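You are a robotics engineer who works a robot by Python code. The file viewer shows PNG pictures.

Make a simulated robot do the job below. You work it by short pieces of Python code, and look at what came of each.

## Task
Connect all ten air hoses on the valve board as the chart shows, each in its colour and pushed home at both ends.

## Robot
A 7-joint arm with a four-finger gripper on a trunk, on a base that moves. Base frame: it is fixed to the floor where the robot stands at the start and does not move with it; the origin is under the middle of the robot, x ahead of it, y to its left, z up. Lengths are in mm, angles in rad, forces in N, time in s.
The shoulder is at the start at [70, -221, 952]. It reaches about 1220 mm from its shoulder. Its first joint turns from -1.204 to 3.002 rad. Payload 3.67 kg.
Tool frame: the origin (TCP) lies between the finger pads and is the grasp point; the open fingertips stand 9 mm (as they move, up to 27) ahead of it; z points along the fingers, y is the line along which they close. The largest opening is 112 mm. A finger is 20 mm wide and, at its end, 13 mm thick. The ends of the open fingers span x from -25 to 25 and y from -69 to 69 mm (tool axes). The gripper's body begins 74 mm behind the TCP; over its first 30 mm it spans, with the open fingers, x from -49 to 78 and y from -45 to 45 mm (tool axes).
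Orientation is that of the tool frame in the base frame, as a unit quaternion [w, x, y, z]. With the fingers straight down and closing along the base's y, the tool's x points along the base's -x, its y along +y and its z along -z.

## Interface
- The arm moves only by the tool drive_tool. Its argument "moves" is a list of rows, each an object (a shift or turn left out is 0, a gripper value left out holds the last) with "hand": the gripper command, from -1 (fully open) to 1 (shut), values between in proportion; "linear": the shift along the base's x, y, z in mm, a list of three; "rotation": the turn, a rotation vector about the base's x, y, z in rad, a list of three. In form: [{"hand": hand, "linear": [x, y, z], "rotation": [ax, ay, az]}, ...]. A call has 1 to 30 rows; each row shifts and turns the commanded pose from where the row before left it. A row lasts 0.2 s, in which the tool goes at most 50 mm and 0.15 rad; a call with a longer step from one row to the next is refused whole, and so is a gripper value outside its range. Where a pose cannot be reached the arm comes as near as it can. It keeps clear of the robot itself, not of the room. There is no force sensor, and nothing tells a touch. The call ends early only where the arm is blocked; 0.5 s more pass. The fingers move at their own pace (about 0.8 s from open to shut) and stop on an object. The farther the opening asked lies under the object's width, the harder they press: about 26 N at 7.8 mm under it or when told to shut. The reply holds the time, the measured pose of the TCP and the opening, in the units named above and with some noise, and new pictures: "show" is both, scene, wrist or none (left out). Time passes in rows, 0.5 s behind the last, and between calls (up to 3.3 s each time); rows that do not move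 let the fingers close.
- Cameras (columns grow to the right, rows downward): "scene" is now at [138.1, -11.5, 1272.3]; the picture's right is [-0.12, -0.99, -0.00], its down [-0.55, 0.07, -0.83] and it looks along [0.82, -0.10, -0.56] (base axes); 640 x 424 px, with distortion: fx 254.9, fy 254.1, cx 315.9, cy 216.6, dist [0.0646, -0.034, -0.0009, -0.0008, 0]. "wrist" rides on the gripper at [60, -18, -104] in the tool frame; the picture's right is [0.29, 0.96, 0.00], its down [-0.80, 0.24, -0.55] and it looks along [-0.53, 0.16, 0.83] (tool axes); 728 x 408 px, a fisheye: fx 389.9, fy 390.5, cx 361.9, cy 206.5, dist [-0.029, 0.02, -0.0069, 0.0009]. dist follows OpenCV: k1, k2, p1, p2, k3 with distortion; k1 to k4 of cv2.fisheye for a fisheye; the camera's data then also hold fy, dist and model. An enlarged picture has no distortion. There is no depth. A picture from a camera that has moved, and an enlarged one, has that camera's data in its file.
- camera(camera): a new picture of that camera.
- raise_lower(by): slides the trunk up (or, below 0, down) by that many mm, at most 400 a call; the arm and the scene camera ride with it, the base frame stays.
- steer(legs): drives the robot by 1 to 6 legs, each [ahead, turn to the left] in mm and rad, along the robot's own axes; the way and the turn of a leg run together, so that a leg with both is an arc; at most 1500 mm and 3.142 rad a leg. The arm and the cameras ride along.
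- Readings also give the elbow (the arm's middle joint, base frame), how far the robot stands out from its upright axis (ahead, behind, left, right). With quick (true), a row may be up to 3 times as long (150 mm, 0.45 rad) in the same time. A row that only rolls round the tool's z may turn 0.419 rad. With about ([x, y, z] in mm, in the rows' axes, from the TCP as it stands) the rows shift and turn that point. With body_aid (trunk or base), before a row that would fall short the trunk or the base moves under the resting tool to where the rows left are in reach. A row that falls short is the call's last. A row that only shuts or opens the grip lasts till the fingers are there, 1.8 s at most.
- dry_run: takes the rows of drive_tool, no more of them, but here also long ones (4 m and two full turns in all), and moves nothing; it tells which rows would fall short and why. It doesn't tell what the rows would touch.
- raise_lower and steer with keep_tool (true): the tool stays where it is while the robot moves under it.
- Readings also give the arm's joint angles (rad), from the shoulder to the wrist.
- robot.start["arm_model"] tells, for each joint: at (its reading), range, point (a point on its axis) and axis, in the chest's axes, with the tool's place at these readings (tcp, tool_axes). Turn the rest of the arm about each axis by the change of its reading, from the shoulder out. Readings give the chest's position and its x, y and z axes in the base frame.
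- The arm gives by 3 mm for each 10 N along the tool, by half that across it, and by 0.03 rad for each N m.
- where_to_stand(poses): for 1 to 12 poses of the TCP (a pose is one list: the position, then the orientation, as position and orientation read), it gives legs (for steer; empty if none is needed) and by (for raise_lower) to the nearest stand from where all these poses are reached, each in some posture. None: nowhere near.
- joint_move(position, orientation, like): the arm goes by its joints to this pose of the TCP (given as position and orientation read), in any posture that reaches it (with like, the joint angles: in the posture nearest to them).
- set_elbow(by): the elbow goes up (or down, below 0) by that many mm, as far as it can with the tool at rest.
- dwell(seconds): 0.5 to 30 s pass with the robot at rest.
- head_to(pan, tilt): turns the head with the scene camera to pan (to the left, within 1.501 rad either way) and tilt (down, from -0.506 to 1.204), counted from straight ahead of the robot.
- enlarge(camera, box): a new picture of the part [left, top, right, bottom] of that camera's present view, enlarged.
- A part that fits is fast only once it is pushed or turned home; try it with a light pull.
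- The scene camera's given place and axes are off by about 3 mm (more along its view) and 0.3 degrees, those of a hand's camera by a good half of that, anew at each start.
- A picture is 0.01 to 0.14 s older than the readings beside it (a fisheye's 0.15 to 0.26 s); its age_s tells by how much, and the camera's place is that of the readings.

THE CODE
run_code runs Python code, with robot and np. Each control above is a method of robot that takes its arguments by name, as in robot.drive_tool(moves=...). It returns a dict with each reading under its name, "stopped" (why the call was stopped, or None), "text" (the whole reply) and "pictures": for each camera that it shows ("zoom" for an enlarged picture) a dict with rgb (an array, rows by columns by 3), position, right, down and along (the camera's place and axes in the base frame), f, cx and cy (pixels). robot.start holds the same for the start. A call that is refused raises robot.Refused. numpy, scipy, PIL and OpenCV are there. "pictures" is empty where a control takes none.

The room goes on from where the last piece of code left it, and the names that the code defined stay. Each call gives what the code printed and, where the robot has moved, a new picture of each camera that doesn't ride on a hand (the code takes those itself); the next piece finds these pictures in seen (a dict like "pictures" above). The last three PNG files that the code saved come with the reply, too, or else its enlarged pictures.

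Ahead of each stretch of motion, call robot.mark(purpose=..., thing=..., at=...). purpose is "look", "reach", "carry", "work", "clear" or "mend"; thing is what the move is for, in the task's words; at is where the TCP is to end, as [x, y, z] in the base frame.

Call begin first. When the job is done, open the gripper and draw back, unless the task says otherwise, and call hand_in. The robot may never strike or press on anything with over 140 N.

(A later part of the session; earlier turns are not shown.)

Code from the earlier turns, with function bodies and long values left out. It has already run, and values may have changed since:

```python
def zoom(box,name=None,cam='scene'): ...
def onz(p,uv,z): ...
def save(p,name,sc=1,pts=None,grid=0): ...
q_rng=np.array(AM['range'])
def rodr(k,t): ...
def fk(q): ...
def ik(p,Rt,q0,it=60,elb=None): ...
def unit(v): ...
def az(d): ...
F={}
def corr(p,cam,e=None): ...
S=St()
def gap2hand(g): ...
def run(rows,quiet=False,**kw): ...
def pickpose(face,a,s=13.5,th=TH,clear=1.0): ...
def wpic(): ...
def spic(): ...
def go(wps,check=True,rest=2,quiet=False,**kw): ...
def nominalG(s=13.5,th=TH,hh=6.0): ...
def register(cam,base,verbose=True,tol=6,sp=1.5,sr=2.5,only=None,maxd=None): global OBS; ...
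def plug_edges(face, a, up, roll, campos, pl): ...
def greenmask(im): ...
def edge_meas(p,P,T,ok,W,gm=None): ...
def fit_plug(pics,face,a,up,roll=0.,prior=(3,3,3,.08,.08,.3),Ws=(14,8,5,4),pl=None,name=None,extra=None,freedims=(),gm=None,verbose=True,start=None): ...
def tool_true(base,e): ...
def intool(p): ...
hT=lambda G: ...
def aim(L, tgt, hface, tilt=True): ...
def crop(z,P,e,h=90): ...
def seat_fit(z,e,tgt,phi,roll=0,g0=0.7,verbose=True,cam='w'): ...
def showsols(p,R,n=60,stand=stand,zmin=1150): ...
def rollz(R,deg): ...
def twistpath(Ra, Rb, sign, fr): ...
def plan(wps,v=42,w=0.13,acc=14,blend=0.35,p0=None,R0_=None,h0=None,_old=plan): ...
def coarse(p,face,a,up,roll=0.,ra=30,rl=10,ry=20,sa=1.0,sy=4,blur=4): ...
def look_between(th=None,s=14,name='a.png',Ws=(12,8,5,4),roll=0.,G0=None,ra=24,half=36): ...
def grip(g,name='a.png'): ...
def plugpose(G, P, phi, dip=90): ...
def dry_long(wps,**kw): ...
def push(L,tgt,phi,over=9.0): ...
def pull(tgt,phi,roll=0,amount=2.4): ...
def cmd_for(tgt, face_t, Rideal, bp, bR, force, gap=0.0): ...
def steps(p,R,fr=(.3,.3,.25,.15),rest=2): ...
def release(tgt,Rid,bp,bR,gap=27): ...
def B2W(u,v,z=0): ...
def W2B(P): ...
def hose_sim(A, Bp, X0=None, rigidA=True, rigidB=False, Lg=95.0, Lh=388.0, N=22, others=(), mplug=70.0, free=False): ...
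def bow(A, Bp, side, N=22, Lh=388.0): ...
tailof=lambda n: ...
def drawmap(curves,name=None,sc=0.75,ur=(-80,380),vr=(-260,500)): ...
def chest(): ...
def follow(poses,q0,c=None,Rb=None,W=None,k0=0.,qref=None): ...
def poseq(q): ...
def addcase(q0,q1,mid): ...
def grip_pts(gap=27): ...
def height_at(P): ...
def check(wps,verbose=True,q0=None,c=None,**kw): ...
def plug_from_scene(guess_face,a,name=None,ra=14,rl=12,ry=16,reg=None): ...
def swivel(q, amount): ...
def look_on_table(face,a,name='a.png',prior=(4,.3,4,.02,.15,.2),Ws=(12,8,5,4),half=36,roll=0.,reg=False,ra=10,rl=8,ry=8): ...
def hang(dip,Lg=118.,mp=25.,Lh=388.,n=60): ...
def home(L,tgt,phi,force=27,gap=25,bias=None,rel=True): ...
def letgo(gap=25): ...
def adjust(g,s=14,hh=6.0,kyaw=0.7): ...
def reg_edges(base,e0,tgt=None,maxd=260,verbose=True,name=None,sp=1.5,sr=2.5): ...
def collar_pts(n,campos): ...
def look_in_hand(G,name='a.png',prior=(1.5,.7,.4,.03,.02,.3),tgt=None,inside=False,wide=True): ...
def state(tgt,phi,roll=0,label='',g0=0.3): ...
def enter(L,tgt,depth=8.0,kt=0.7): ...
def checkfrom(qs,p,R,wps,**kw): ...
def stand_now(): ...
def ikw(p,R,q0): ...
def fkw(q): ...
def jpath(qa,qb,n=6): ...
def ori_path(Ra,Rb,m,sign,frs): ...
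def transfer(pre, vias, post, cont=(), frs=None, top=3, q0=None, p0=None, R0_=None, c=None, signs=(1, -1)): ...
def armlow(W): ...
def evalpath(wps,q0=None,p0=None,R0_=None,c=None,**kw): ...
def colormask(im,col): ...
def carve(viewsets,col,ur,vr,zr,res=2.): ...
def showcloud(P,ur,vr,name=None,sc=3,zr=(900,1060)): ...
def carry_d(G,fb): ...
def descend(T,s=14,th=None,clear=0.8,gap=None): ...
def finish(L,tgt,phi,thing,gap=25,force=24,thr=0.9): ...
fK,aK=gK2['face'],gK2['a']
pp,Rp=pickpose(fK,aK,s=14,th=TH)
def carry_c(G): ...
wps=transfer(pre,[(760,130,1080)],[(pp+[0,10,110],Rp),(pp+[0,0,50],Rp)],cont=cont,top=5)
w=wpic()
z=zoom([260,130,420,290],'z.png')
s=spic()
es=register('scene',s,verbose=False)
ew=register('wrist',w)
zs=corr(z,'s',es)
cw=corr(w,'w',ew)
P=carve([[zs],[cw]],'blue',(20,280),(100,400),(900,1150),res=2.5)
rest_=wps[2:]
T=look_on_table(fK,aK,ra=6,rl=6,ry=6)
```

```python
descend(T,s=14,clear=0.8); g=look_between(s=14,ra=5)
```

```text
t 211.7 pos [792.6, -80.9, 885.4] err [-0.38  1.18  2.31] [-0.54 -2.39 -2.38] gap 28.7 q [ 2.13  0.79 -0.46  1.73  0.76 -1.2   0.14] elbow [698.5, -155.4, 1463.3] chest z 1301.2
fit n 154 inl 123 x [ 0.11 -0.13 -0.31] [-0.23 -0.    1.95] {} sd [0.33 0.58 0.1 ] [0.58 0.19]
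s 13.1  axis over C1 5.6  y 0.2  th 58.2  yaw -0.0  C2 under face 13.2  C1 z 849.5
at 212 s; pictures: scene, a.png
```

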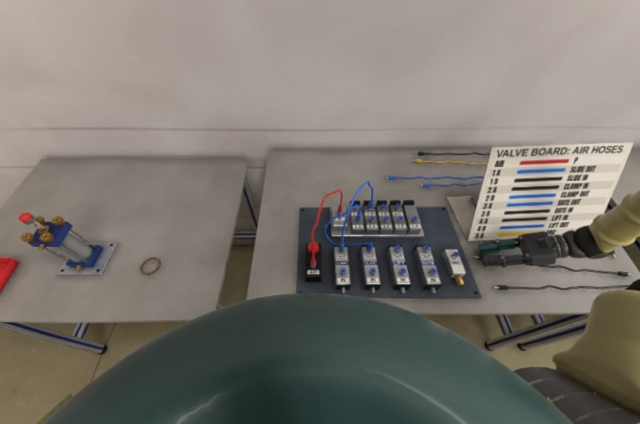

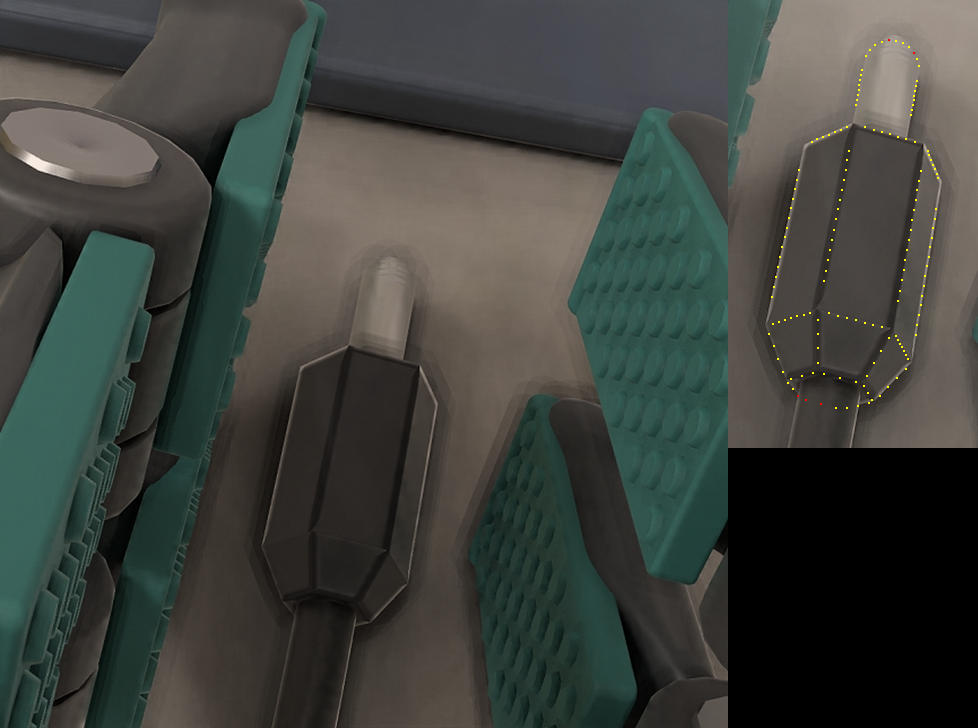

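```python
G=grip(g)
wc=carry_c(G); print(evalpath(wc)[2]); cost,qs,info=evalpath(wc); print(qs[::3].round(2))
```

```text
t 212.7 pos [792.9, -80.7, 885.1] err [-0.08  1.38  2.01] [ 0.7  -2.54  0.78] gap 15.4 q [ 2.13  0.79 -0.46  1.73  0.76 -1.21  0.14] elbow [701.3, -155.1, 1461.5] chest z 1301.2
fit n 84 inl 70 x [ 0.07 -0.07  0.04] [ 0.13  0.12 -0.01] {} sd [0.27 0.48 0.1 ] [0.51 0.22]
s 13.2 hh 5.5 y 0.1 th 58.1 C2 under 13.3
{'rows': 28, 'miss': 0.1, 'chart': 79, 'low': 96, 'mar': 0.01, 'dq': 0.26, 'elbow': [754, 136, 1617]}
[[ 2.16  0.76 -0.49  1.76  0.76 -1.18  0.15]
 [ 2.42  0.46 -0.64  2.02  0.8  -0.98  0.19]
 [ 2.6   0.05 -0.65  2.19  0.8  -0.88  0.34]
 [ 2.74 -0.3  -0.59  2.2   0.71 -0.96  0.47]
 [ 2.8  -0.39 -0.48  2.11  0.62 -1.    0.34]
 [ 2.81 -0.36 -0.35  2.02  0.54 -0.98  0.1 ]
 [ 2.77 -0.29 -0.22  1.95  0.45 -0.89 -0.17]
 [ 2.69 -0.17 -0.1   2.1   0.47 -0.44 -0.4 ]
 [ 2.53  0.12  0.08  2.36  0.44  0.3  -0.5 ]
 [ 2.31  0.2   0.19  2.45  0.34  0.73 -0.43]]
at 213 s; pictures: scene, a.png
```

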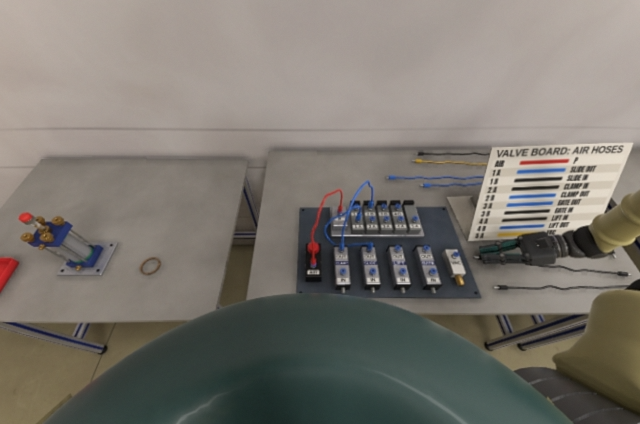

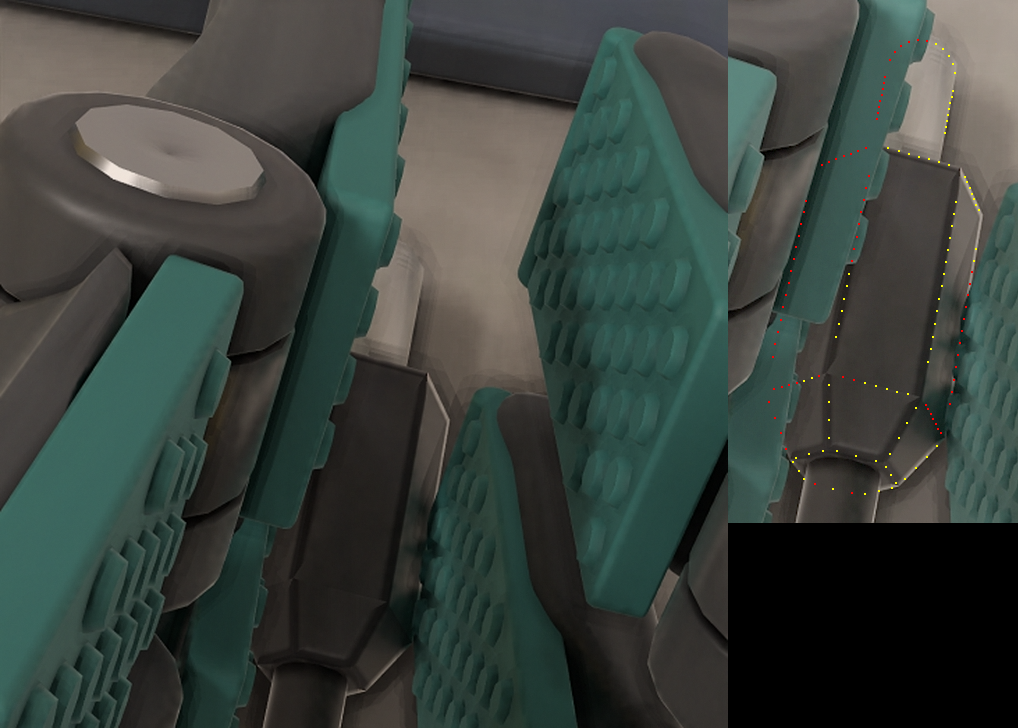

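```python
wc=[plugpose(G,P,ph,dp) for P,ph,dp in [((793,-48,905),89,6),((800,20,1080),92,36),((835,125,1225),105,55),((905,205,1255),142,58),((965,265,1225),180,60)]]
robot.mark(purpose='carry',thing='black hose plug to 2A',at=plugpose(G,F['2A'],186.5)[0].tolist())
go(wc,v=42,w=0.11,acc=12)
z=zoom([280,60,520,280],'z.png'); w=wpic(); save(w,'w.png')
```

```text
t 219.1 pos [950.1, 265.3, 1261.4] err [-0.38  0.31  1.8 ] [5.67 1.22 5.04] gap 15.4 q [ 2.77 -0.1  -0.05  1.93  0.14 -0.82 -0.01] elbow [555.3, 262.9, 1773.3] chest z 1301.4
at 220 s; pictures: scene, z.png, w.png
```

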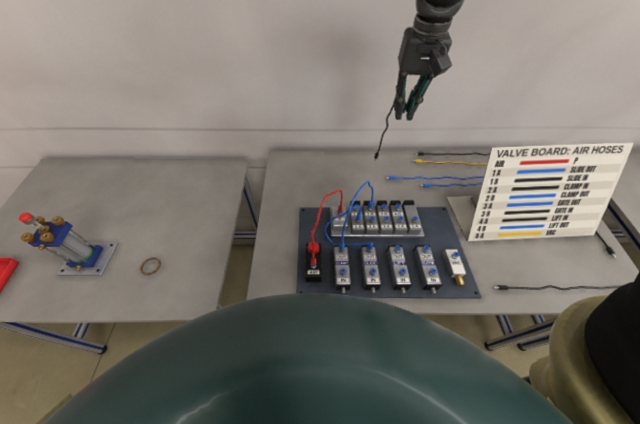

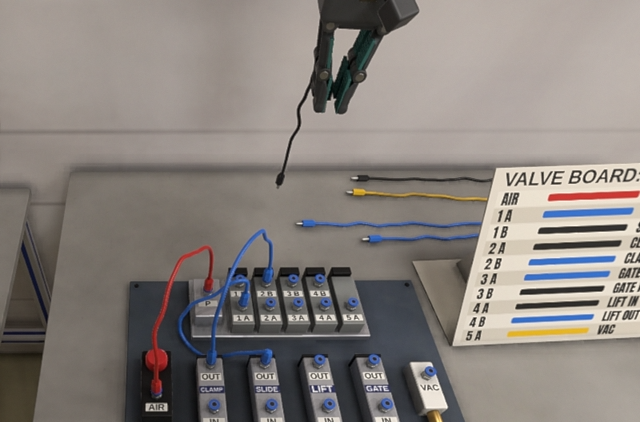

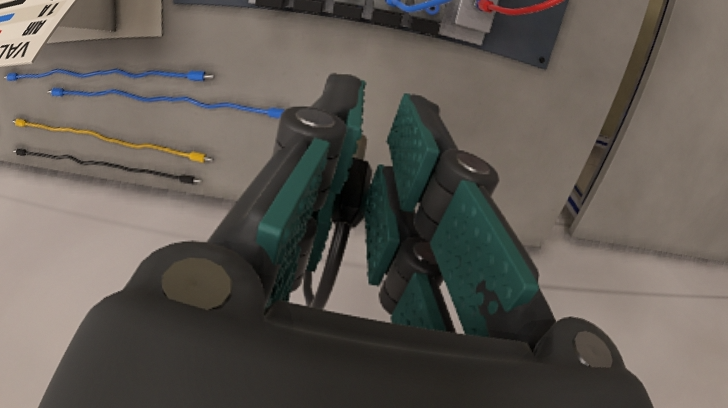

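```python
s=spic(); es=register('scene',s,verbose=False); cs=corr(z,'s',es); print(cs['position'])
for zz in(860,900,940,980): print(zz,onz(cs,[278,188],zz))
wtop=w; ew=register('wrist',w); cw=corr(w,'w',ew)
for n,px in dict(H4L=(203,76),H4R=(13,77),H3L=(283,113),H3R=(55,92),YL=(204,158),YR=(18,122),K1L=(194,180),K1R=(19,152)).items(): p_=onz(cw,px,856.2); print(n,p_,W2B(p_))
zt=zoom([0,40,320,220],'z.png',cam='wrist'); ztop=corr(zt,'w',ew)
```

```text
[ 370.56  413.52 1593.77]
860 [1214.41  246.73  860.  ]
900 [1168.41  255.82  900.  ]
940 [1122.41  264.91  940.  ]
980 [1076.41  274.    980.  ]
reg wrist none
H4L [1088.62   67.21  856.2 ] [376.66 -89.   856.2 ]
H4R [1153.64 -341.65  856.2 ] [ 394.42 -502.62  856.2 ]
H3L [1115.88  194.75  856.2 ] [418.35  34.58 856.2 ]
H3R [1166.84 -223.77  856.2 ] [ 421.04 -387.03  856.2 ]
YL [1223.5    84.26  856.2 ] [512.6  -87.52 856.2 ]
YR [1247.64 -341.13  856.2 ] [ 487.86 -512.87  856.2 ]
K1L [1270.54   69.61  856.2 ] [ 557.66 -107.46  856.2 ]
K1R [1319.09 -354.15  856.2 ] [ 557.34 -533.98  856.2 ]
at 222 s; pictures: z.png
```

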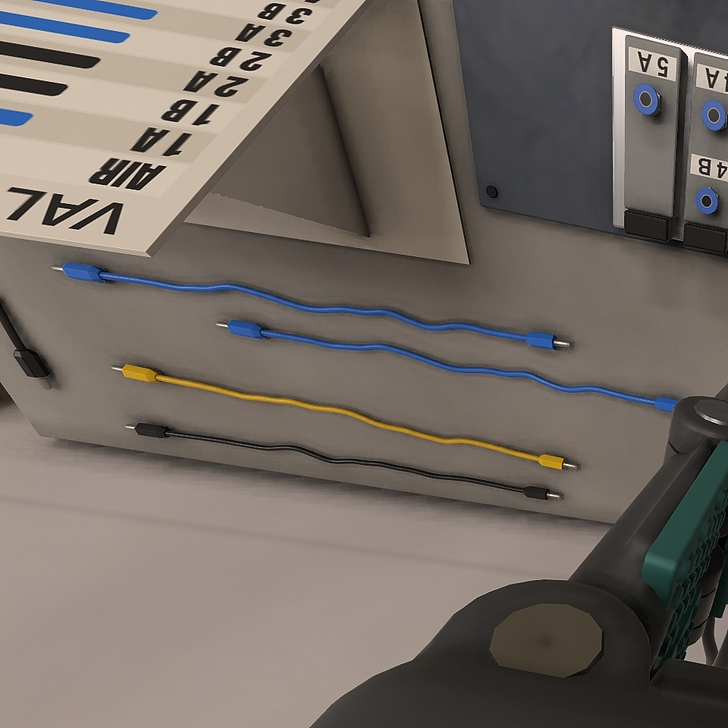

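```python
wc=[plugpose(G,P,ph,dp) for P,ph,dp in [((975,266,1130),185,68),((965,262,1050),186.5,78),((900,260,990),186.5,87),(F['2A']+[3,-8,40],186.5,90),(F['2A']+[0,0,24],186.5,90)]]
print(evalpath(wc)[2])
go(wc,v=34,w=0.10,acc=10)
L=look_in_hand(G,tgt='2A'); z=zoom([280,110,480,280],'z.png')
```

```text
{'rows': 10, 'miss': 0.1, 'chart': 243, 'low': 157, 'mar': 0.06, 'dq': 0.21, 'elbow': [741, 239, 1635]}
t 225.6 pos [832.9, 280.5, 968.2] err [-1.59  3.04  1.62] [-1.59  0.79  8.31] gap 15.4 q [ 2.34 -0.02  0.09  2.45  0.13  0.67 -0.08] elbow [740.9, 246.6, 1637.6] chest z 1302.9
edges ['CLAMP OUT 15/32', '1A 16/18', '1B 0/0', '2A 25/26', '3A 44/55', '3B 30/52', '4A 31/58', '4B 23/53', '5A 25/60', 'P 27/33'] e [-0.42  0.32  0.78  0.81 -0.16  2.66]
fit n 78 inl 61 x [ 0.22 -0.27  0.06] [0.94 0.18 1.96] {} sd [0.26 0.48 0.1 ] [0.54 0.22]
holes 5 tool-cmd [-1.63  2.97  2.29] [-0.76  0.76  6.93] | tilt [-1.    0.02] th 57.2
tip - hole [-1.79  3.27 13.85] face above collar 26.05
at 227 s; pictures: scene, a.png, z.png
```

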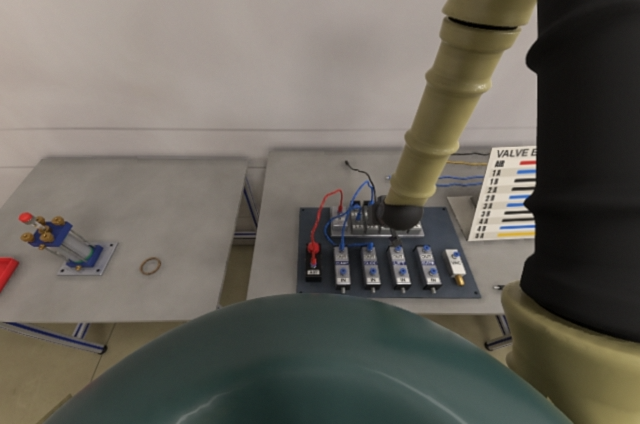

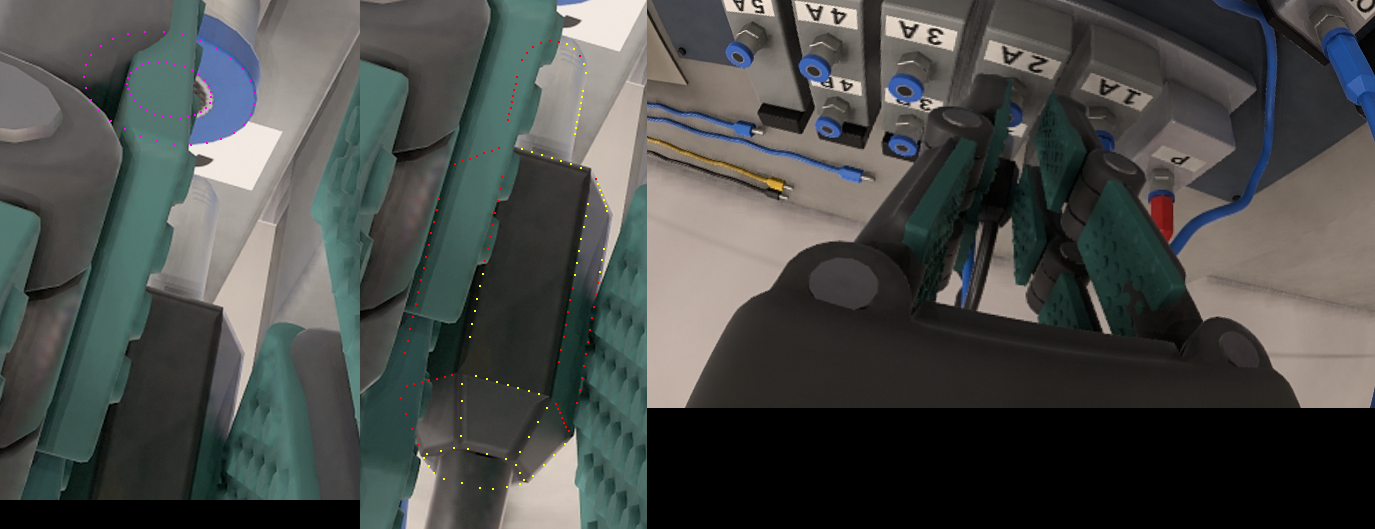

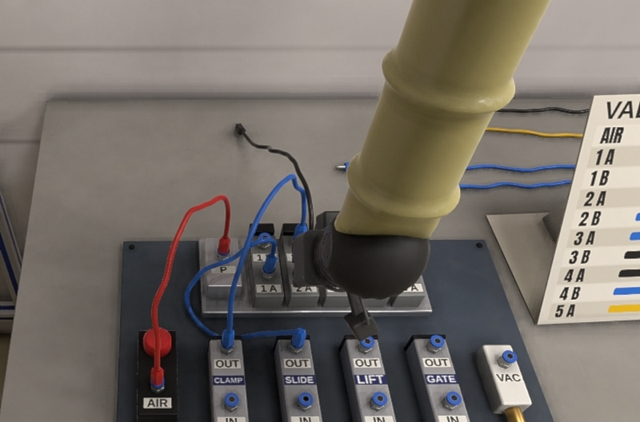

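```python
G=dict(L['g']); robot.mark(purpose='work',thing='black hose plug into 2A',at=(S.p+[1.8,-3.3,-26]).tolist())
enter(L,'2A'); L=look_in_hand(G,tgt='2A',inside=True)
```

```text
t 228.2 pos [836.0, 276.1, 952.4] err [0.15 1.9  4.23] [ 5.35 -3.65 10.09] gap 15.4 q [ 2.29  0.    0.09  2.44  0.11  0.73 -0.09] elbow [757.3, 235.4, 1617.1] chest z 1302.7
edges ['1B 2/3', '2A 26/30', '3A 45/55', '3B 24/40', '4A 31/49', '4B 32/62', '5A 20/70', 'P 26/31'] e [ 0.27  0.82  1.24 -0.27 -1.59  1.53]
fit n 67 inl 60 x [ 0.09 -0.23 -0.03] [-0.26 -0.07  0.16] {} sd [0.27 0.49 0.1 ] [0.65 0.28]
holes 4 tool-cmd [-1.21  2.67  4.01] [ 4.57 -2.51  9.46] | tilt [0.16 0.28] th 57.4
tip - hole [ 0.86 -0.06 -2.45] face above collar 9.75
at 228 s; pictures: scene, a.png
```

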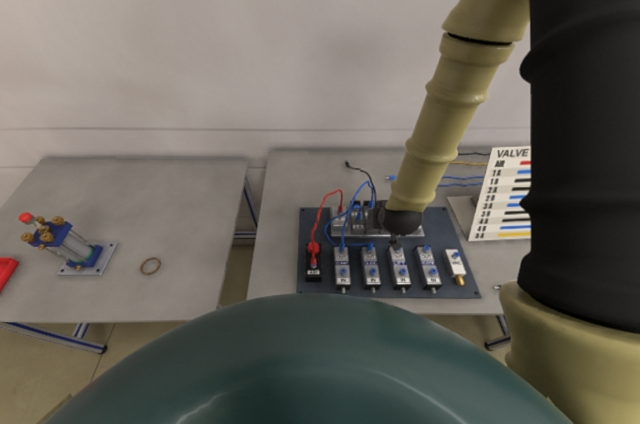

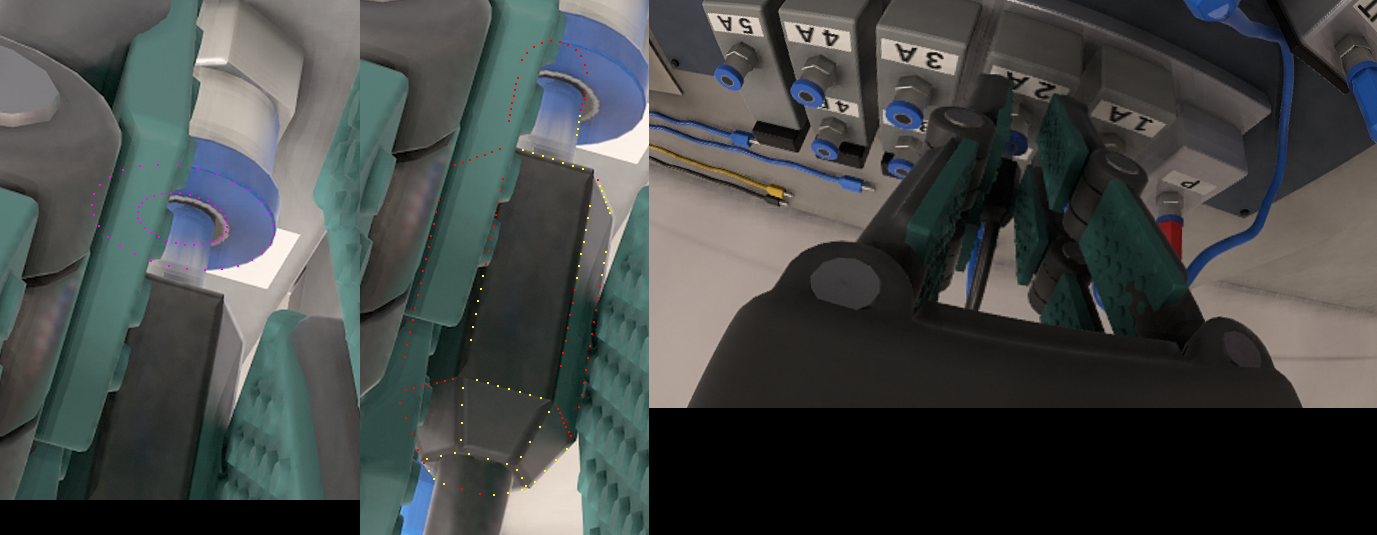

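```python
finish(L,'2A',186.5,'black hose plug in 2A',gap=24); z=zoom([300,120,420,240],'z.png')
```

```text
t 229.8 pos [835.9, 276.4, 941.7] err [-1.38  2.02  8.31] [  6.03 -18.64   9.46] gap 15.4 q [ 2.27  0.01  0.09  2.43  0.11  0.73 -0.09] elbow [765.7, 236.6, 1606.2] chest z 1302.1
push gap -0.09 inl 59 tool-cmd [-2.51  2.39  8.73] rot [  9.71 -18.68   9.88] face in tool [-13.11   0.01  34.85]
t 230.9 pos [834.2, 276.3, 939.6] err [-1.6   1.79  1.43] [2.59 1.42 5.02] gap 23.5 q [ 2.26 -0.    0.09  2.43  0.12  0.73 -0.09] elbow [764.0, 238.5, 1606.8] chest z 1302.4
released gap 0.15 inl 92 tool-cmd [-0.28  1.27  2.12] rot [ 2.74 -0.69  4.59] face in tool [-13.76   1.79  32.76]
at 231 s; pictures: scene, a.png, z.png
```

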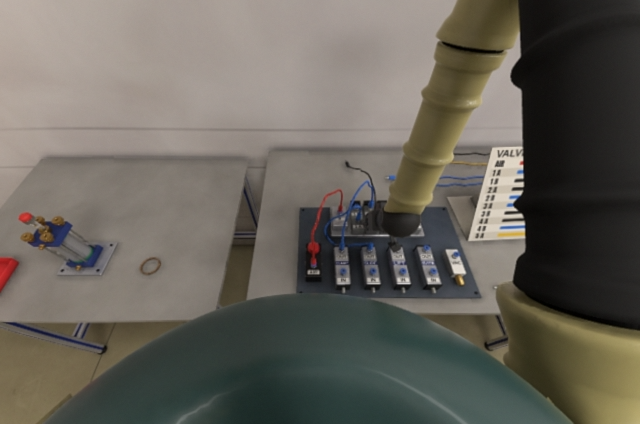

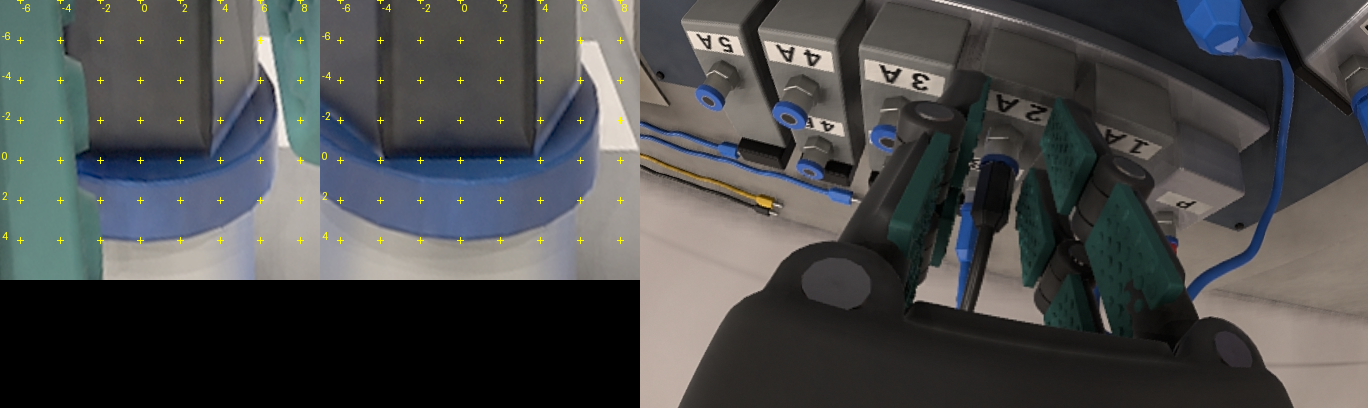

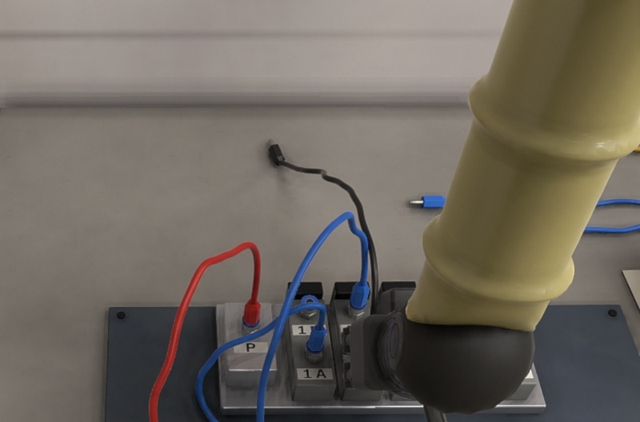

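```python
z=zoom([336,148,372,184],'z.png'); s=spic(); es=register('scene',s,verbose=False); cz=corr(z,'s',es); print(z['rgb'].shape)
```

```text
(422, 640, 3)
at 231 s; pictures: z.png
```

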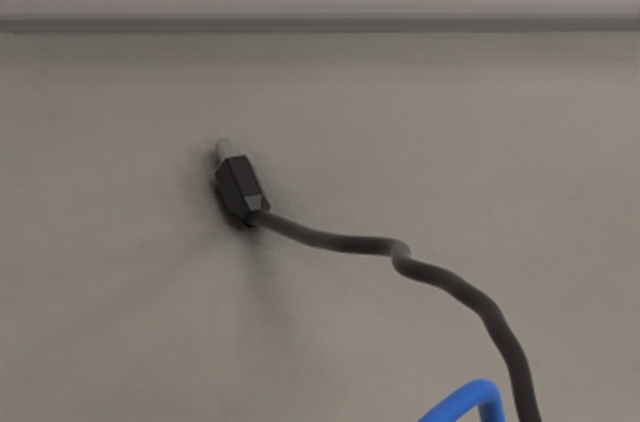

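```python
p1=onz(cz,[222,141],856.2); p2=onz(cz,[255,215],856.2); print(p1,p2,np.linalg.norm(p1-p2),np.degrees(np.arctan2(*(p1-p2)[1::-1])))
a_=unit(p1-p2); gC=plug_from_scene(p1-a_*15,a_,'a.png',ra=8,rl=6,ry=12)
for zz in (870,890,920,950): print(zz,onz(cz,[320,240],zz),onz(cz,[400,250],zz),onz(cz,[490,310],zz))
print(W2B(gC['face']))
```

```text
[1201.54  374.73  856.2 ] [1164.6   361.65  856.2 ] 39.186969152469835 19.500493240749606
fit n 119 inl 103 x [-0.21 -0.   -0.05] [-0.06 -3.08  4.33] {} sd [0.31 0.2  0.19] [0.47 0.57]
face [1186.99  370.28  856.19] az 18.6
870 [1139.84  339.99  870.  ] [1137.93  312.63  870.  ] [1112.4  282.3  870. ]
890 [1118.58  342.    890.  ] [1116.72  315.39  890.  ] [1091.89  285.91  890.  ]
920 [1086.67  345.01  920.  ] [1084.9   319.54  920.  ] [1061.12  291.31  920.  ]
950 [1054.77  348.02  950.  ] [1053.08  323.69  950.  ] [1030.36  296.71  950.  ]
[509.1  200.8  856.19]
at 231 s; pictures: a.png
```

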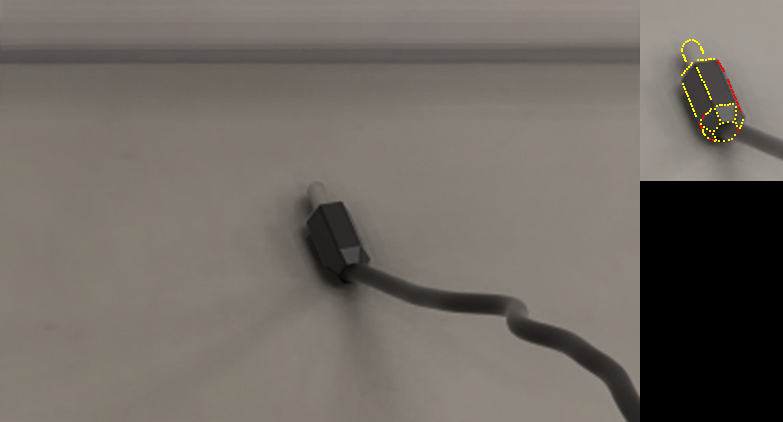

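```python
TH=51; Gn=nominalG(14,TH,6); fK,aK=gC['face'],gC['a']
pp,Rp=pickpose(fK,aK,s=14,th=TH)
def swing_c(G):
    return [plugpose(G,P,ph,dp) for P,ph,dp in [((1178,366,900),18,8),((1120,310,1010),5,40),((1020,190,1075),-30,70),((870,150,1075),-60,85),((730,240,1040),-78,90),((680,345,975),-83.5,90),(F['CLAMP IN']+[0,0,24],-83.5,90)]]
cont=[[(pp,Rp)]+swing_c(Gn)]
pre=[(S.p-S.R[:,2]*55+[0,-3,0],S.R),(S.p-S.R[:,2]*90+[0,-25,40],S.R)]
wps=transfer(pre,[(900,200,1150),(1060,280,1120)],[(pp+[0,0,120],Rp),(pp+[0,0,50],Rp)],cont=cont,top=5)
cost,qs,info=evalpath(wps); c2,q2,i2=evalpath(cont[0],qs[-1],wps[-1][0],wps[-1][1]); print(q2[::3].round(2),q2[-1])
```

```text
733 1 [ 0.36  0.19 -0.91] [1.72 0.61 0.89 1.72 0.42 0.66 1.72] {'rows': 27, 'miss': 60.6, 'chart': 156, 'low': 41, 'mar': 0.0, 'dq': 0.18, 'elbow': [811, -38, 1347]} []
738 1 [ 0.47  0.46 -0.75] [1.64 0.66 1.02 1.72 0.45 0.7  1.58] {'rows': 27, 'miss': 62.6, 'chart': 143, 'low': 34, 'mar': 0.0, 'dq': 0.15, 'elbow': [802, -58, 1312]} []
740 1 [ 0.21  0.73 -0.65] [1.58 0.69 1.11 1.72 0.46 0.72 1.51] {'rows': 29, 'miss': 62.1, 'chart': 136, 'low': 30, 'mar': 0.0, 'dq': 0.2, 'elbow': [797, -68, 1289]} []
740 1 [ 0.52 -0.17 -0.84] [1.79 0.56 0.77 1.72 0.38 0.63 1.85] {'rows': 28, 'miss': 62.9, 'chart': 171, 'low': 46, 'mar': 0.0, 'dq': 0.13, 'elbow': [817, -15, 1378]} []
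741 1 None [1.69 0.64 0.95 1.72 0.43 0.68 1.66] {'rows': 27, 'miss': 63.9, 'chart': 150, 'low': 38, 'mar': 0.0, 'dq': 0.12, 'elbow': [807, -48, 1331]} []
[[1.69 0.61 0.9  1.7  0.39 0.66 1.73]
 [1.91 0.51 0.71 1.7  0.98 0.57 1.47]
 [2.04 0.52 0.73 1.63 1.79 0.84 0.95]
 [2.08 0.63 0.76 1.59 2.09 1.11 0.96]
 [2.13 0.77 0.73 1.61 2.31 1.27 1.11]
 [2.26 1.03 0.64 1.85 2.39 1.2  1.41]
 [2.4  1.25 0.52 2.16 2.29 1.   1.77]
 [2.39 1.25 0.4  2.43 2.05 0.65 2.17]
 [2.15 0.88 0.39 2.5  1.34 0.19 2.96]] [2.04 0.93 0.49 2.49 1.27 0.26 3.  ]
at 231 s; pictures: none, as the robot has not moved
```

```python
print(q_rng.T); print(qs[::2].round(2))
c_,Rb=chest()
for q0 in ([1.7,.6,.9,1.7,.4,.66,1.7],[2.1,0,0,1.7,0,1.0,3.0],[2.1,0,0,1.7,0,1.0,-3.0],[2.1,0,0,1.7,3.1,-1.0,0],[2.1,0,0,1.7,-3.1,-1.0,0],[1.9,.4,.4,1.7,-2,-1.0,-1.5]):
    q,e=ik(Rb.T@(pp-c_),Rb.T@Rp,q0); print(q,round(e,4),(fk(q)[2]@Rb.T+c_)[[3,5]].round().tolist())
```

```text
[[-1.15 -0.4  -2.57  0.03 -2.86 -2.01 -3.  ]
 [ 2.97  2.57  2.57  2.51  2.86  2.01  3.  ]]
[[ 2.29  0.    0.08  2.46  0.12  0.74 -0.09]
 [ 2.47  0.03  0.07  2.51  0.11  0.67 -0.1 ]
 [ 2.64  0.11  0.02  2.51  0.14  0.44 -0.06]
 [ 2.71  0.18 -0.01  2.46  0.26  0.2   0.04]
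 [ 2.76  0.18 -0.06  2.35  0.39 -0.01  0.16]
 [ 2.72  0.14 -0.07  2.24  0.54 -0.14  0.32]
 [ 2.65  0.1  -0.05  2.14  0.7  -0.18  0.5 ]
 [ 2.58  0.07 -0.04  2.04  0.85 -0.21  0.69]
 [ 2.51  0.07  0.    1.96  1.   -0.17  0.84]
 [ 2.41  0.21  0.16  1.91  1.13  0.03  0.91]
 [ 2.23  0.47  0.46  1.86  0.98  0.35  1.11]
 [ 2.01  0.59  0.71  1.82  0.73  0.55  1.42]
 [ 1.81  0.62  0.87  1.76  0.51  0.66  1.67]
 [ 1.72  0.61  0.89  1.72  0.42  0.66  1.72]]
[1.63 0.6  0.92 1.67 0.34 0.66 1.75] 0.0 [[815.0, -33.0, 1306.0], [1006.0, 309.0, 1026.0]]
[ 1.97  0.04  0.14  1.67 -0.12  0.57  3.  ] 0.0001 [[837.0, 224.0, 1469.0], [1006.0, 309.0, 1026.0]]
[ 1.98 -0.1  -0.    1.67 -0.23  0.6  -3.  ] 0.0 [[826.0, 294.0, 1473.0], [1006.0, 309.0, 1026.0]]
[ 1.97 -0.19 -0.09  1.67  2.86 -0.62  0.3 ] 0.0005 [[817.0, 334.0, 1469.0], [1006.0, 309.0, 1027.0]]
[ 1.73  0.53  0.75  1.67 -2.86 -0.62 -1.2 ] 0.0 [[827.0, -0.0, 1349.0], [1006.0, 309.0, 1026.0]]
[ 1.73  0.53  0.75  1.67 -2.86 -0.62 -1.2 ] 0.0001 [[827.0, 0.0, 1349.0], [1006.0, 309.0, 1026.0]]
at 231 s; pictures: none, as the robot has not moved
```

```python
Rv=rodr(az(186.5+90),-np.radians(10))@S.R; print(S.R[:,2],Rv[:,2])
pre=[(S.p+[-4,0,45],S.R),(S.p+[0,-8,95],Rv)]
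wps=transfer(pre,[(930,200,1130),(1060,280,1120)],[(pp+[0,0,120],Rp),(pp+[0,0,50],Rp)],cont=cont,top=5)
cost,qs,info=evalpath(wps); c2,q2,i2=evalpath(cont[0],qs[-1],wps[-1][0],wps[-1][1]); print(qs[::3].round(2)); print(q2[::3].round(2),q2[-1])
```

```text
[ 0.53  0.06 -0.84] [ 0.38  0.04 -0.92]
106 1 [ 0.63  0.38 -0.68] [1.61 0.67 1.06 1.72 0.45 0.71 1.55] {'rows': 26, 'miss': 0.1, 'chart': 140, 'low': 33, 'mar': 0.04, 'dq': 0.3, 'elbow': [800, -63, 1303]} [{'rows': 26, 'miss': 0.1, 'chart': 94, 'low': -5, 'mar': 0.0, 'dq': 0.3, 'elbow': [651, -229, 1347]}]
107 1 [ 0.4   0.45 -0.8 ] [1.63 0.67 1.03 1.72 0.45 0.7  1.57] {'rows': 26, 'miss': 0.1, 'chart': 142, 'low': 34, 'mar': 0.04, 'dq': 0.3, 'elbow': [802, -59, 1309]} [{'rows': 26, 'miss': 0.1, 'chart': 94, 'low': -4, 'mar': 0.0, 'dq': 0.31, 'elbow': [655, -224, 1357]}]
109 1 [ 0.68 -0.14 -0.72] [1.76 0.59 0.84 1.72 0.4  0.64 1.77] {'rows': 28, 'miss': 0.1, 'chart': 163, 'low': 43, 'mar': 0.04, 'dq': 0.29, 'elbow': [814, -28, 1361]} [{'rows': 26, 'miss': 0.1, 'chart': 94, 'low': 5, 'mar': 0.0, 'dq': 0.4, 'elbow': [743, -50, 1537]}]
110 1 [ 0.64  0.55 -0.53] [1.55 0.7  1.15 1.72 0.47 0.74 1.47] {'rows': 27, 'miss': 0.1, 'chart': 133, 'low': 28, 'mar': 0.04, 'dq': 0.29, 'elbow': [793, -73, 1278]} [{'rows': 26, 'miss': 0.1, 'chart': 94, 'low': -9, 'mar': 0.0, 'dq': 0.28, 'elbow': [634, -243, 1313]}]
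111 1 [ 0.86  0.09 -0.5 ] [1.66 0.65 0.99 1.72 0.44 0.69 1.61] {'rows': 28, 'miss': 0.1, 'chart': 146, 'low': 36, 'mar': 0.04, 'dq': 0.29, 'elbow': [805, -54, 1320]} [{'rows': 26, 'miss': 0.1, 'chart': 94, 'low': -2, 'mar': 0.0, 'dq': 0.32, 'elbow': [665, -214, 1376]}]
[[ 2.3  -0.    0.09  2.44  0.13  0.72 -0.09]
 [ 2.56  0.09  0.05  2.43  0.16  0.29 -0.09]
 [ 2.63  0.38  0.04  2.39  0.2   0.29  0.03]
 [ 2.69  0.6   0.06  2.32  0.3   0.25  0.17]
 [ 2.52  0.72  0.26  2.21  0.44  0.32  0.38]
 [ 2.32  0.78  0.51  2.09  0.56  0.41  0.63]
 [ 2.04  0.79  0.76  1.98  0.57  0.54  0.96]
 [ 1.82  0.74  0.96  1.85  0.57  0.67  1.31]
 [ 1.64  0.68  1.05  1.73  0.48  0.71  1.54]]
[[1.59 0.67 1.06 1.7  0.43 0.7  1.57]
 [1.78 0.62 0.94 1.7  0.97 0.71 1.31]
 [1.91 0.62 0.96 1.63 1.63 1.   0.98]
 [1.95 0.72 0.99 1.59 1.93 1.24 1.03]
 [1.98 0.86 0.98 1.61 2.16 1.39 1.2 ]
 [2.05 1.13 0.94 1.85 2.26 1.31 1.52]
 [2.1  1.35 0.89 2.16 2.19 1.11 1.87]
 [2.05 1.38 0.81 2.43 1.93 0.8  2.27]
 [1.88 1.12 0.74 2.5  1.43 0.48 2.8 ]] [1.84 1.09 0.75 2.49 1.36 0.46 2.86]
at 231 s; pictures: none, as the robot has not moved
```

```python
robot.mark(purpose='reach',thing='loose plug of the black hose 2A - CLAMP IN',at=pp.tolist())
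ww=list(wps); ww[3]=(ww[3][0],ww[3][1],gap2hand(29))
go(ww,v=46,w=0.148,acc=16)
T=look_on_table(fK,aK,ra=10,rl=10,ry=12); z=zoom([300,120,420,240],'z.png')
```

```text
t 236.6 pos [1166.9, 363.1, 936.7] err [-1.99 -1.09 -0.29] [-2.06 -0.36 -2.63] gap 28.8 q [1.62 0.67 1.05 1.72 0.46 0.71 1.55] elbow [800.9, -61.1, 1305.3] chest z 1302.5
fit n 146 inl 124 x [-0.04 -0.09  0.4 ] [ 0.77 -0.28  4.59] {} sd [0.1  0.28 0.05] [0.54 0.18]
face [1186.51  368.42  856.24] az 18.9 dip -0.7 tool-cmd [-2.42 -1.36  0.85] [-5.26  1.49 -2.15]
at 237 s; pictures: scene, a.png, z.png
```

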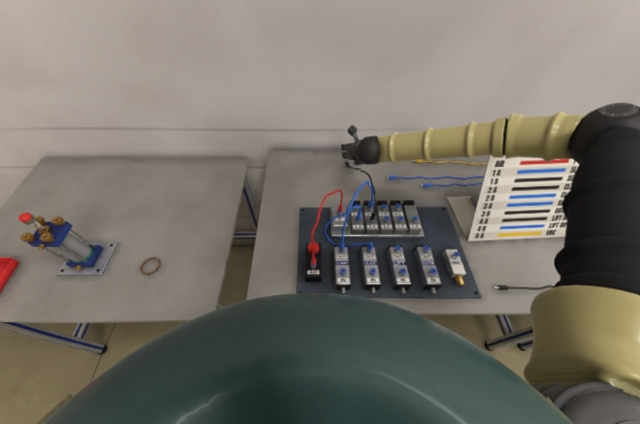

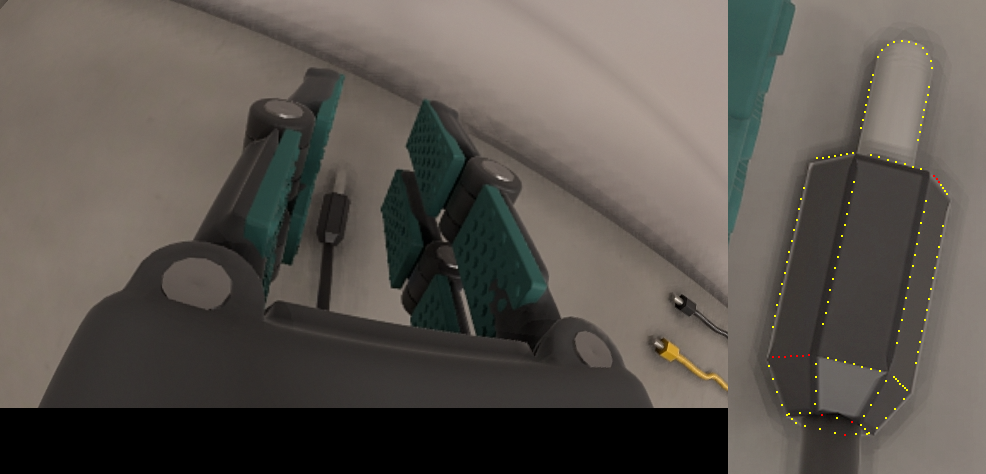

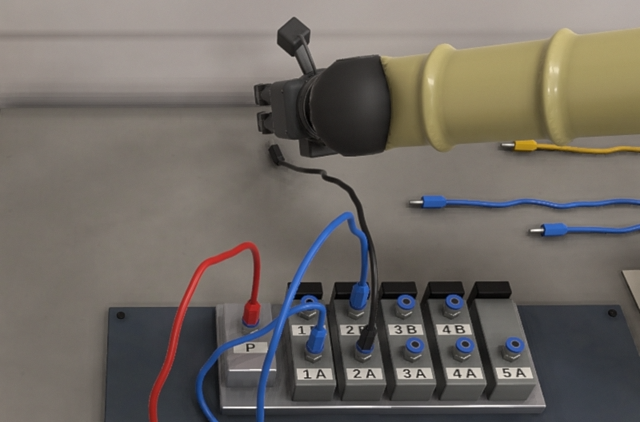

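```python
descend(T,s=13.5,clear=0.8); g=look_between(s=14,ra=18)
```

```text
t 238.1 pos [1171.7, 365.5, 887.1] err [0.36 1.73 1.16] [-7.87  0.15  1.27] gap 28.8 q [1.54 0.65 1.06 1.66 0.37 0.68 1.59] elbow [802.6, -51.8, 1270.7] chest z 1302.5
fit n 152 inl 130 x [ 0.14 -1.77  0.74] [ 0.76 -1.13 -2.93] {} sd [0.24 0.54 0.08] [0.65 0.19]
s 18.2  axis over C1 3.8  y 1.2  th 50.2  yaw -1.1  C2 under face 13.8  C1 z 850.1
at 238 s; pictures: scene, a.png
```

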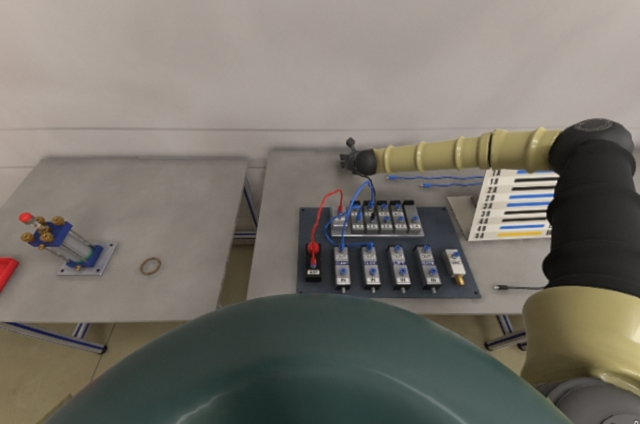

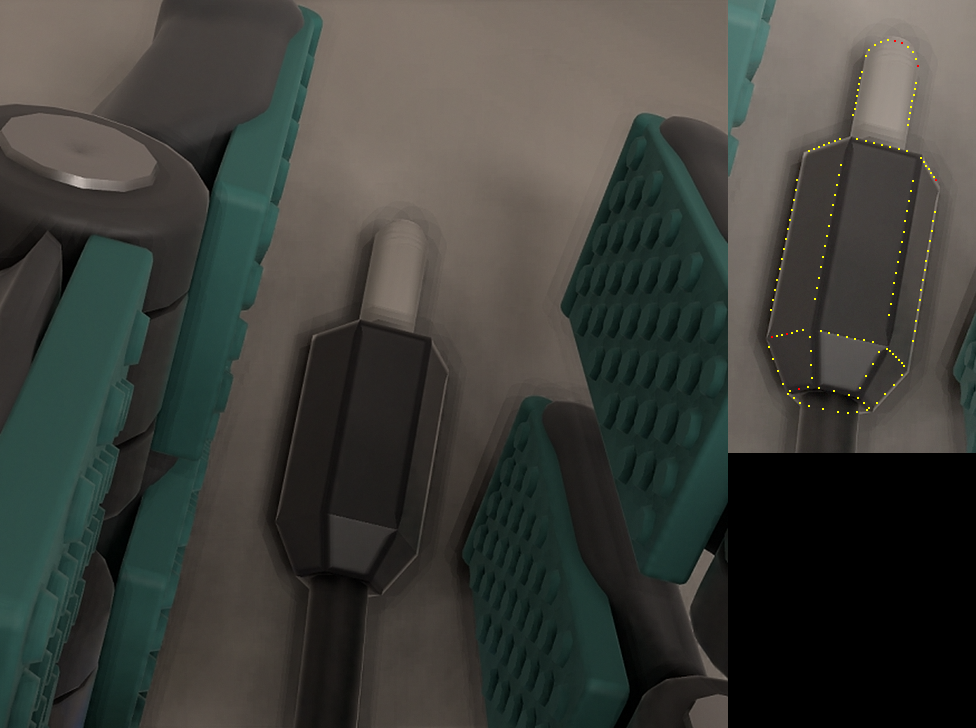

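```python
g2=dict(g); g2['hh']=6.0; g2['s']=17.4; g2['y']=0.9
adjust(g2,14,6.0); g=look_between(s=14,ra=8)
```

```text
t 238.8 pos [1175.9, 363.7, 886.5] err [ 1.05 -0.33  0.51] [-8.8   0.   -1.36] gap 28.8 q [1.54 0.65 1.06 1.65 0.38 0.68 1.59] elbow [805.4, -49.7, 1270.3] chest z 1302.5
fit n 150 inl 138 x [ 1.37 -1.99  0.36] [ 1.72 -1.11 -2.25] {} sd [0.2  0.48 0.07] [0.59 0.18]
s 14.5  axis over C1 3.6  y 0.1  th 49.3  yaw -1.1  C2 under face 18.1  C1 z 849.5
at 239 s; pictures: scene, a.png
```

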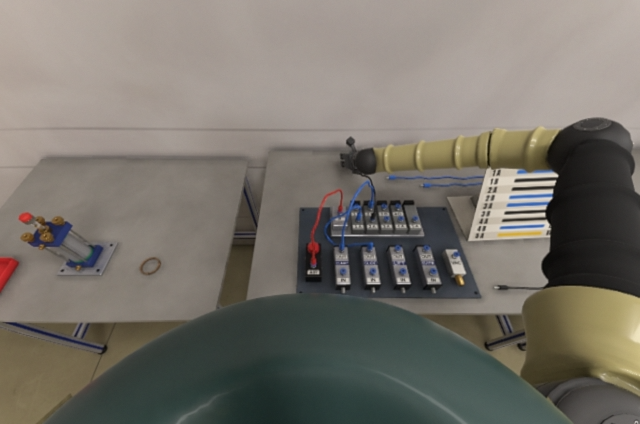

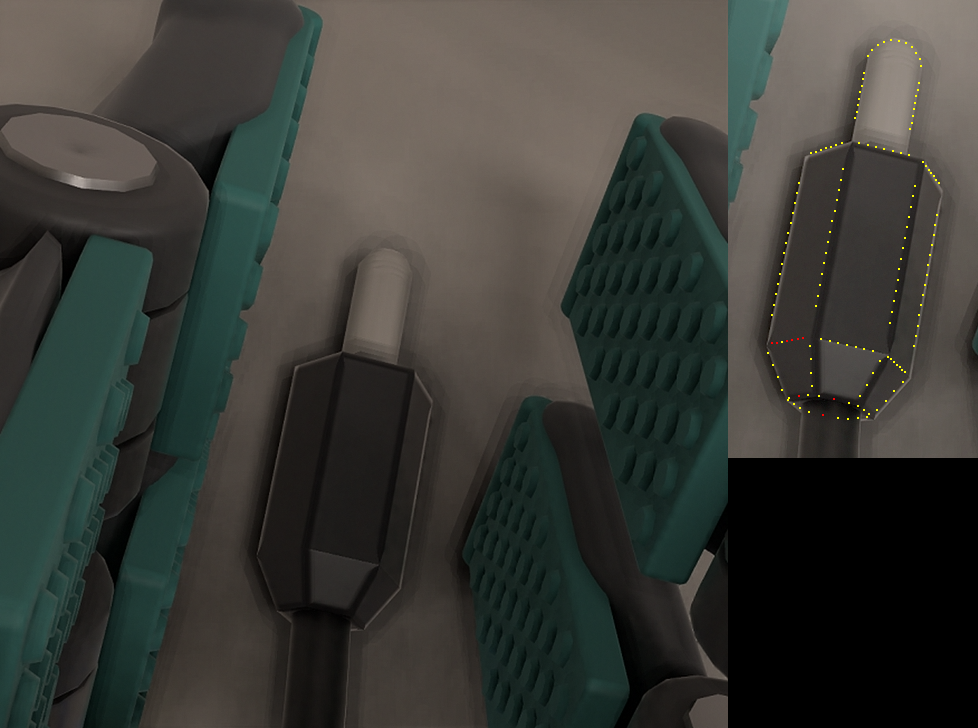

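```python
run([{'linear':[0,0,-2.0]},{}]); g=look_between(s=14,ra=8)
```

```text
t 239.5 pos [1175.7, 363.8, 886.4] err [ 0.85 -0.23  2.41] [-6.17  0.44 -2.29] gap 28.2 q [1.54 0.65 1.06 1.65 0.37 0.68 1.59] elbow [807.0, -51.9, 1270.0] chest z 1302.5
fit n 153 inl 133 x [ 0.09 -1.17  0.41] [1.11 2.82 4.4 ] {} sd [0.22 0.54 0.1 ] [0.62 0.2 ]
s 14.2  axis over C1 4.5  y 0.1  th 49.9  yaw -1.2  C2 under face 18.0  C1 z 850.5
at 240 s; pictures: scene, a.png
```

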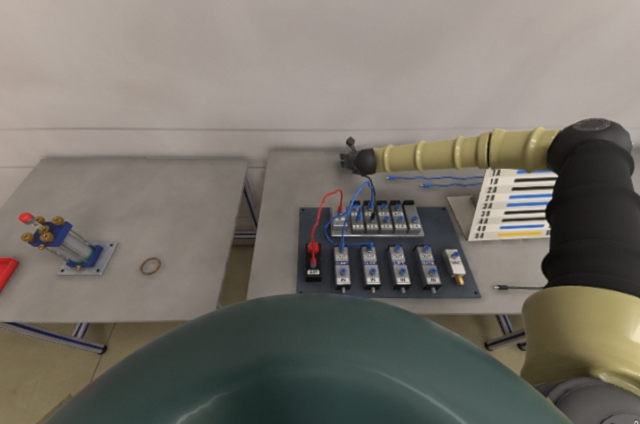

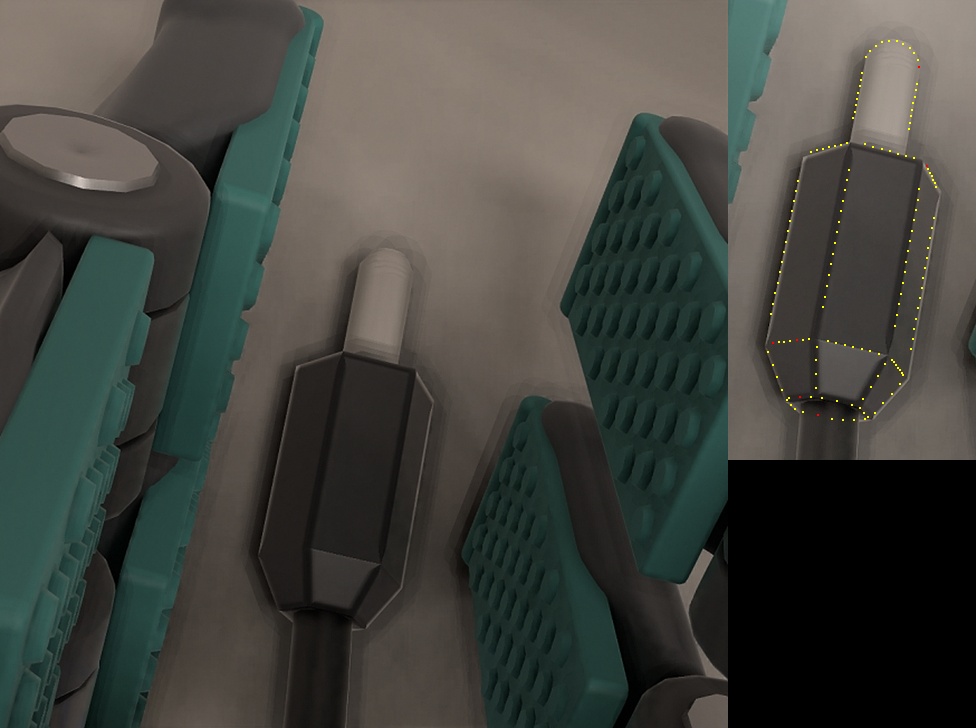

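```python
G=grip(g)
def swing_c(G):
    return [plugpose(G,P,ph,dp) for P,ph,dp in [((1183,366,900),18,8),((1120,310,1010),5,40),((1020,190,1075),-30,70),((870,150,1075),-60,85),((735,240,1040),-74,90),((682,345,975),-78,90),(F['CLAMP IN']+[0,0,24],-78,90)]]
wc=swing_c(G); cost,qs,info=evalpath(wc); print(info,qs[-1])
```

```text
t 240.5 pos [1174.1, 364.9, 886.6] err [-0.75  0.87  2.61] [-2.8  -3.53 -3.22] gap 15.1 q [1.53 0.65 1.06 1.65 0.37 0.68 1.6 ] elbow [805.0, -51.4, 1268.0] chest z 1302.5
fit n 96 inl 87 x [ 0.15 -0.33  0.14] [ 1.51  0.37 -1.42] {} sd [0.15 0.42 0.09] [0.55 0.21]
s 15.0 hh 4.0 y -0.2 th 48.4 C2 under 18.2
{'rows': 25, 'miss': 0.1, 'chart': 88, 'low': 4, 'mar': 0.06, 'dq': 0.3, 'elbow': [655, -225, 1354]} [1.86 1.07 0.72 2.44 1.69 0.43 2.49]
at 241 s; pictures: scene, a.png
```

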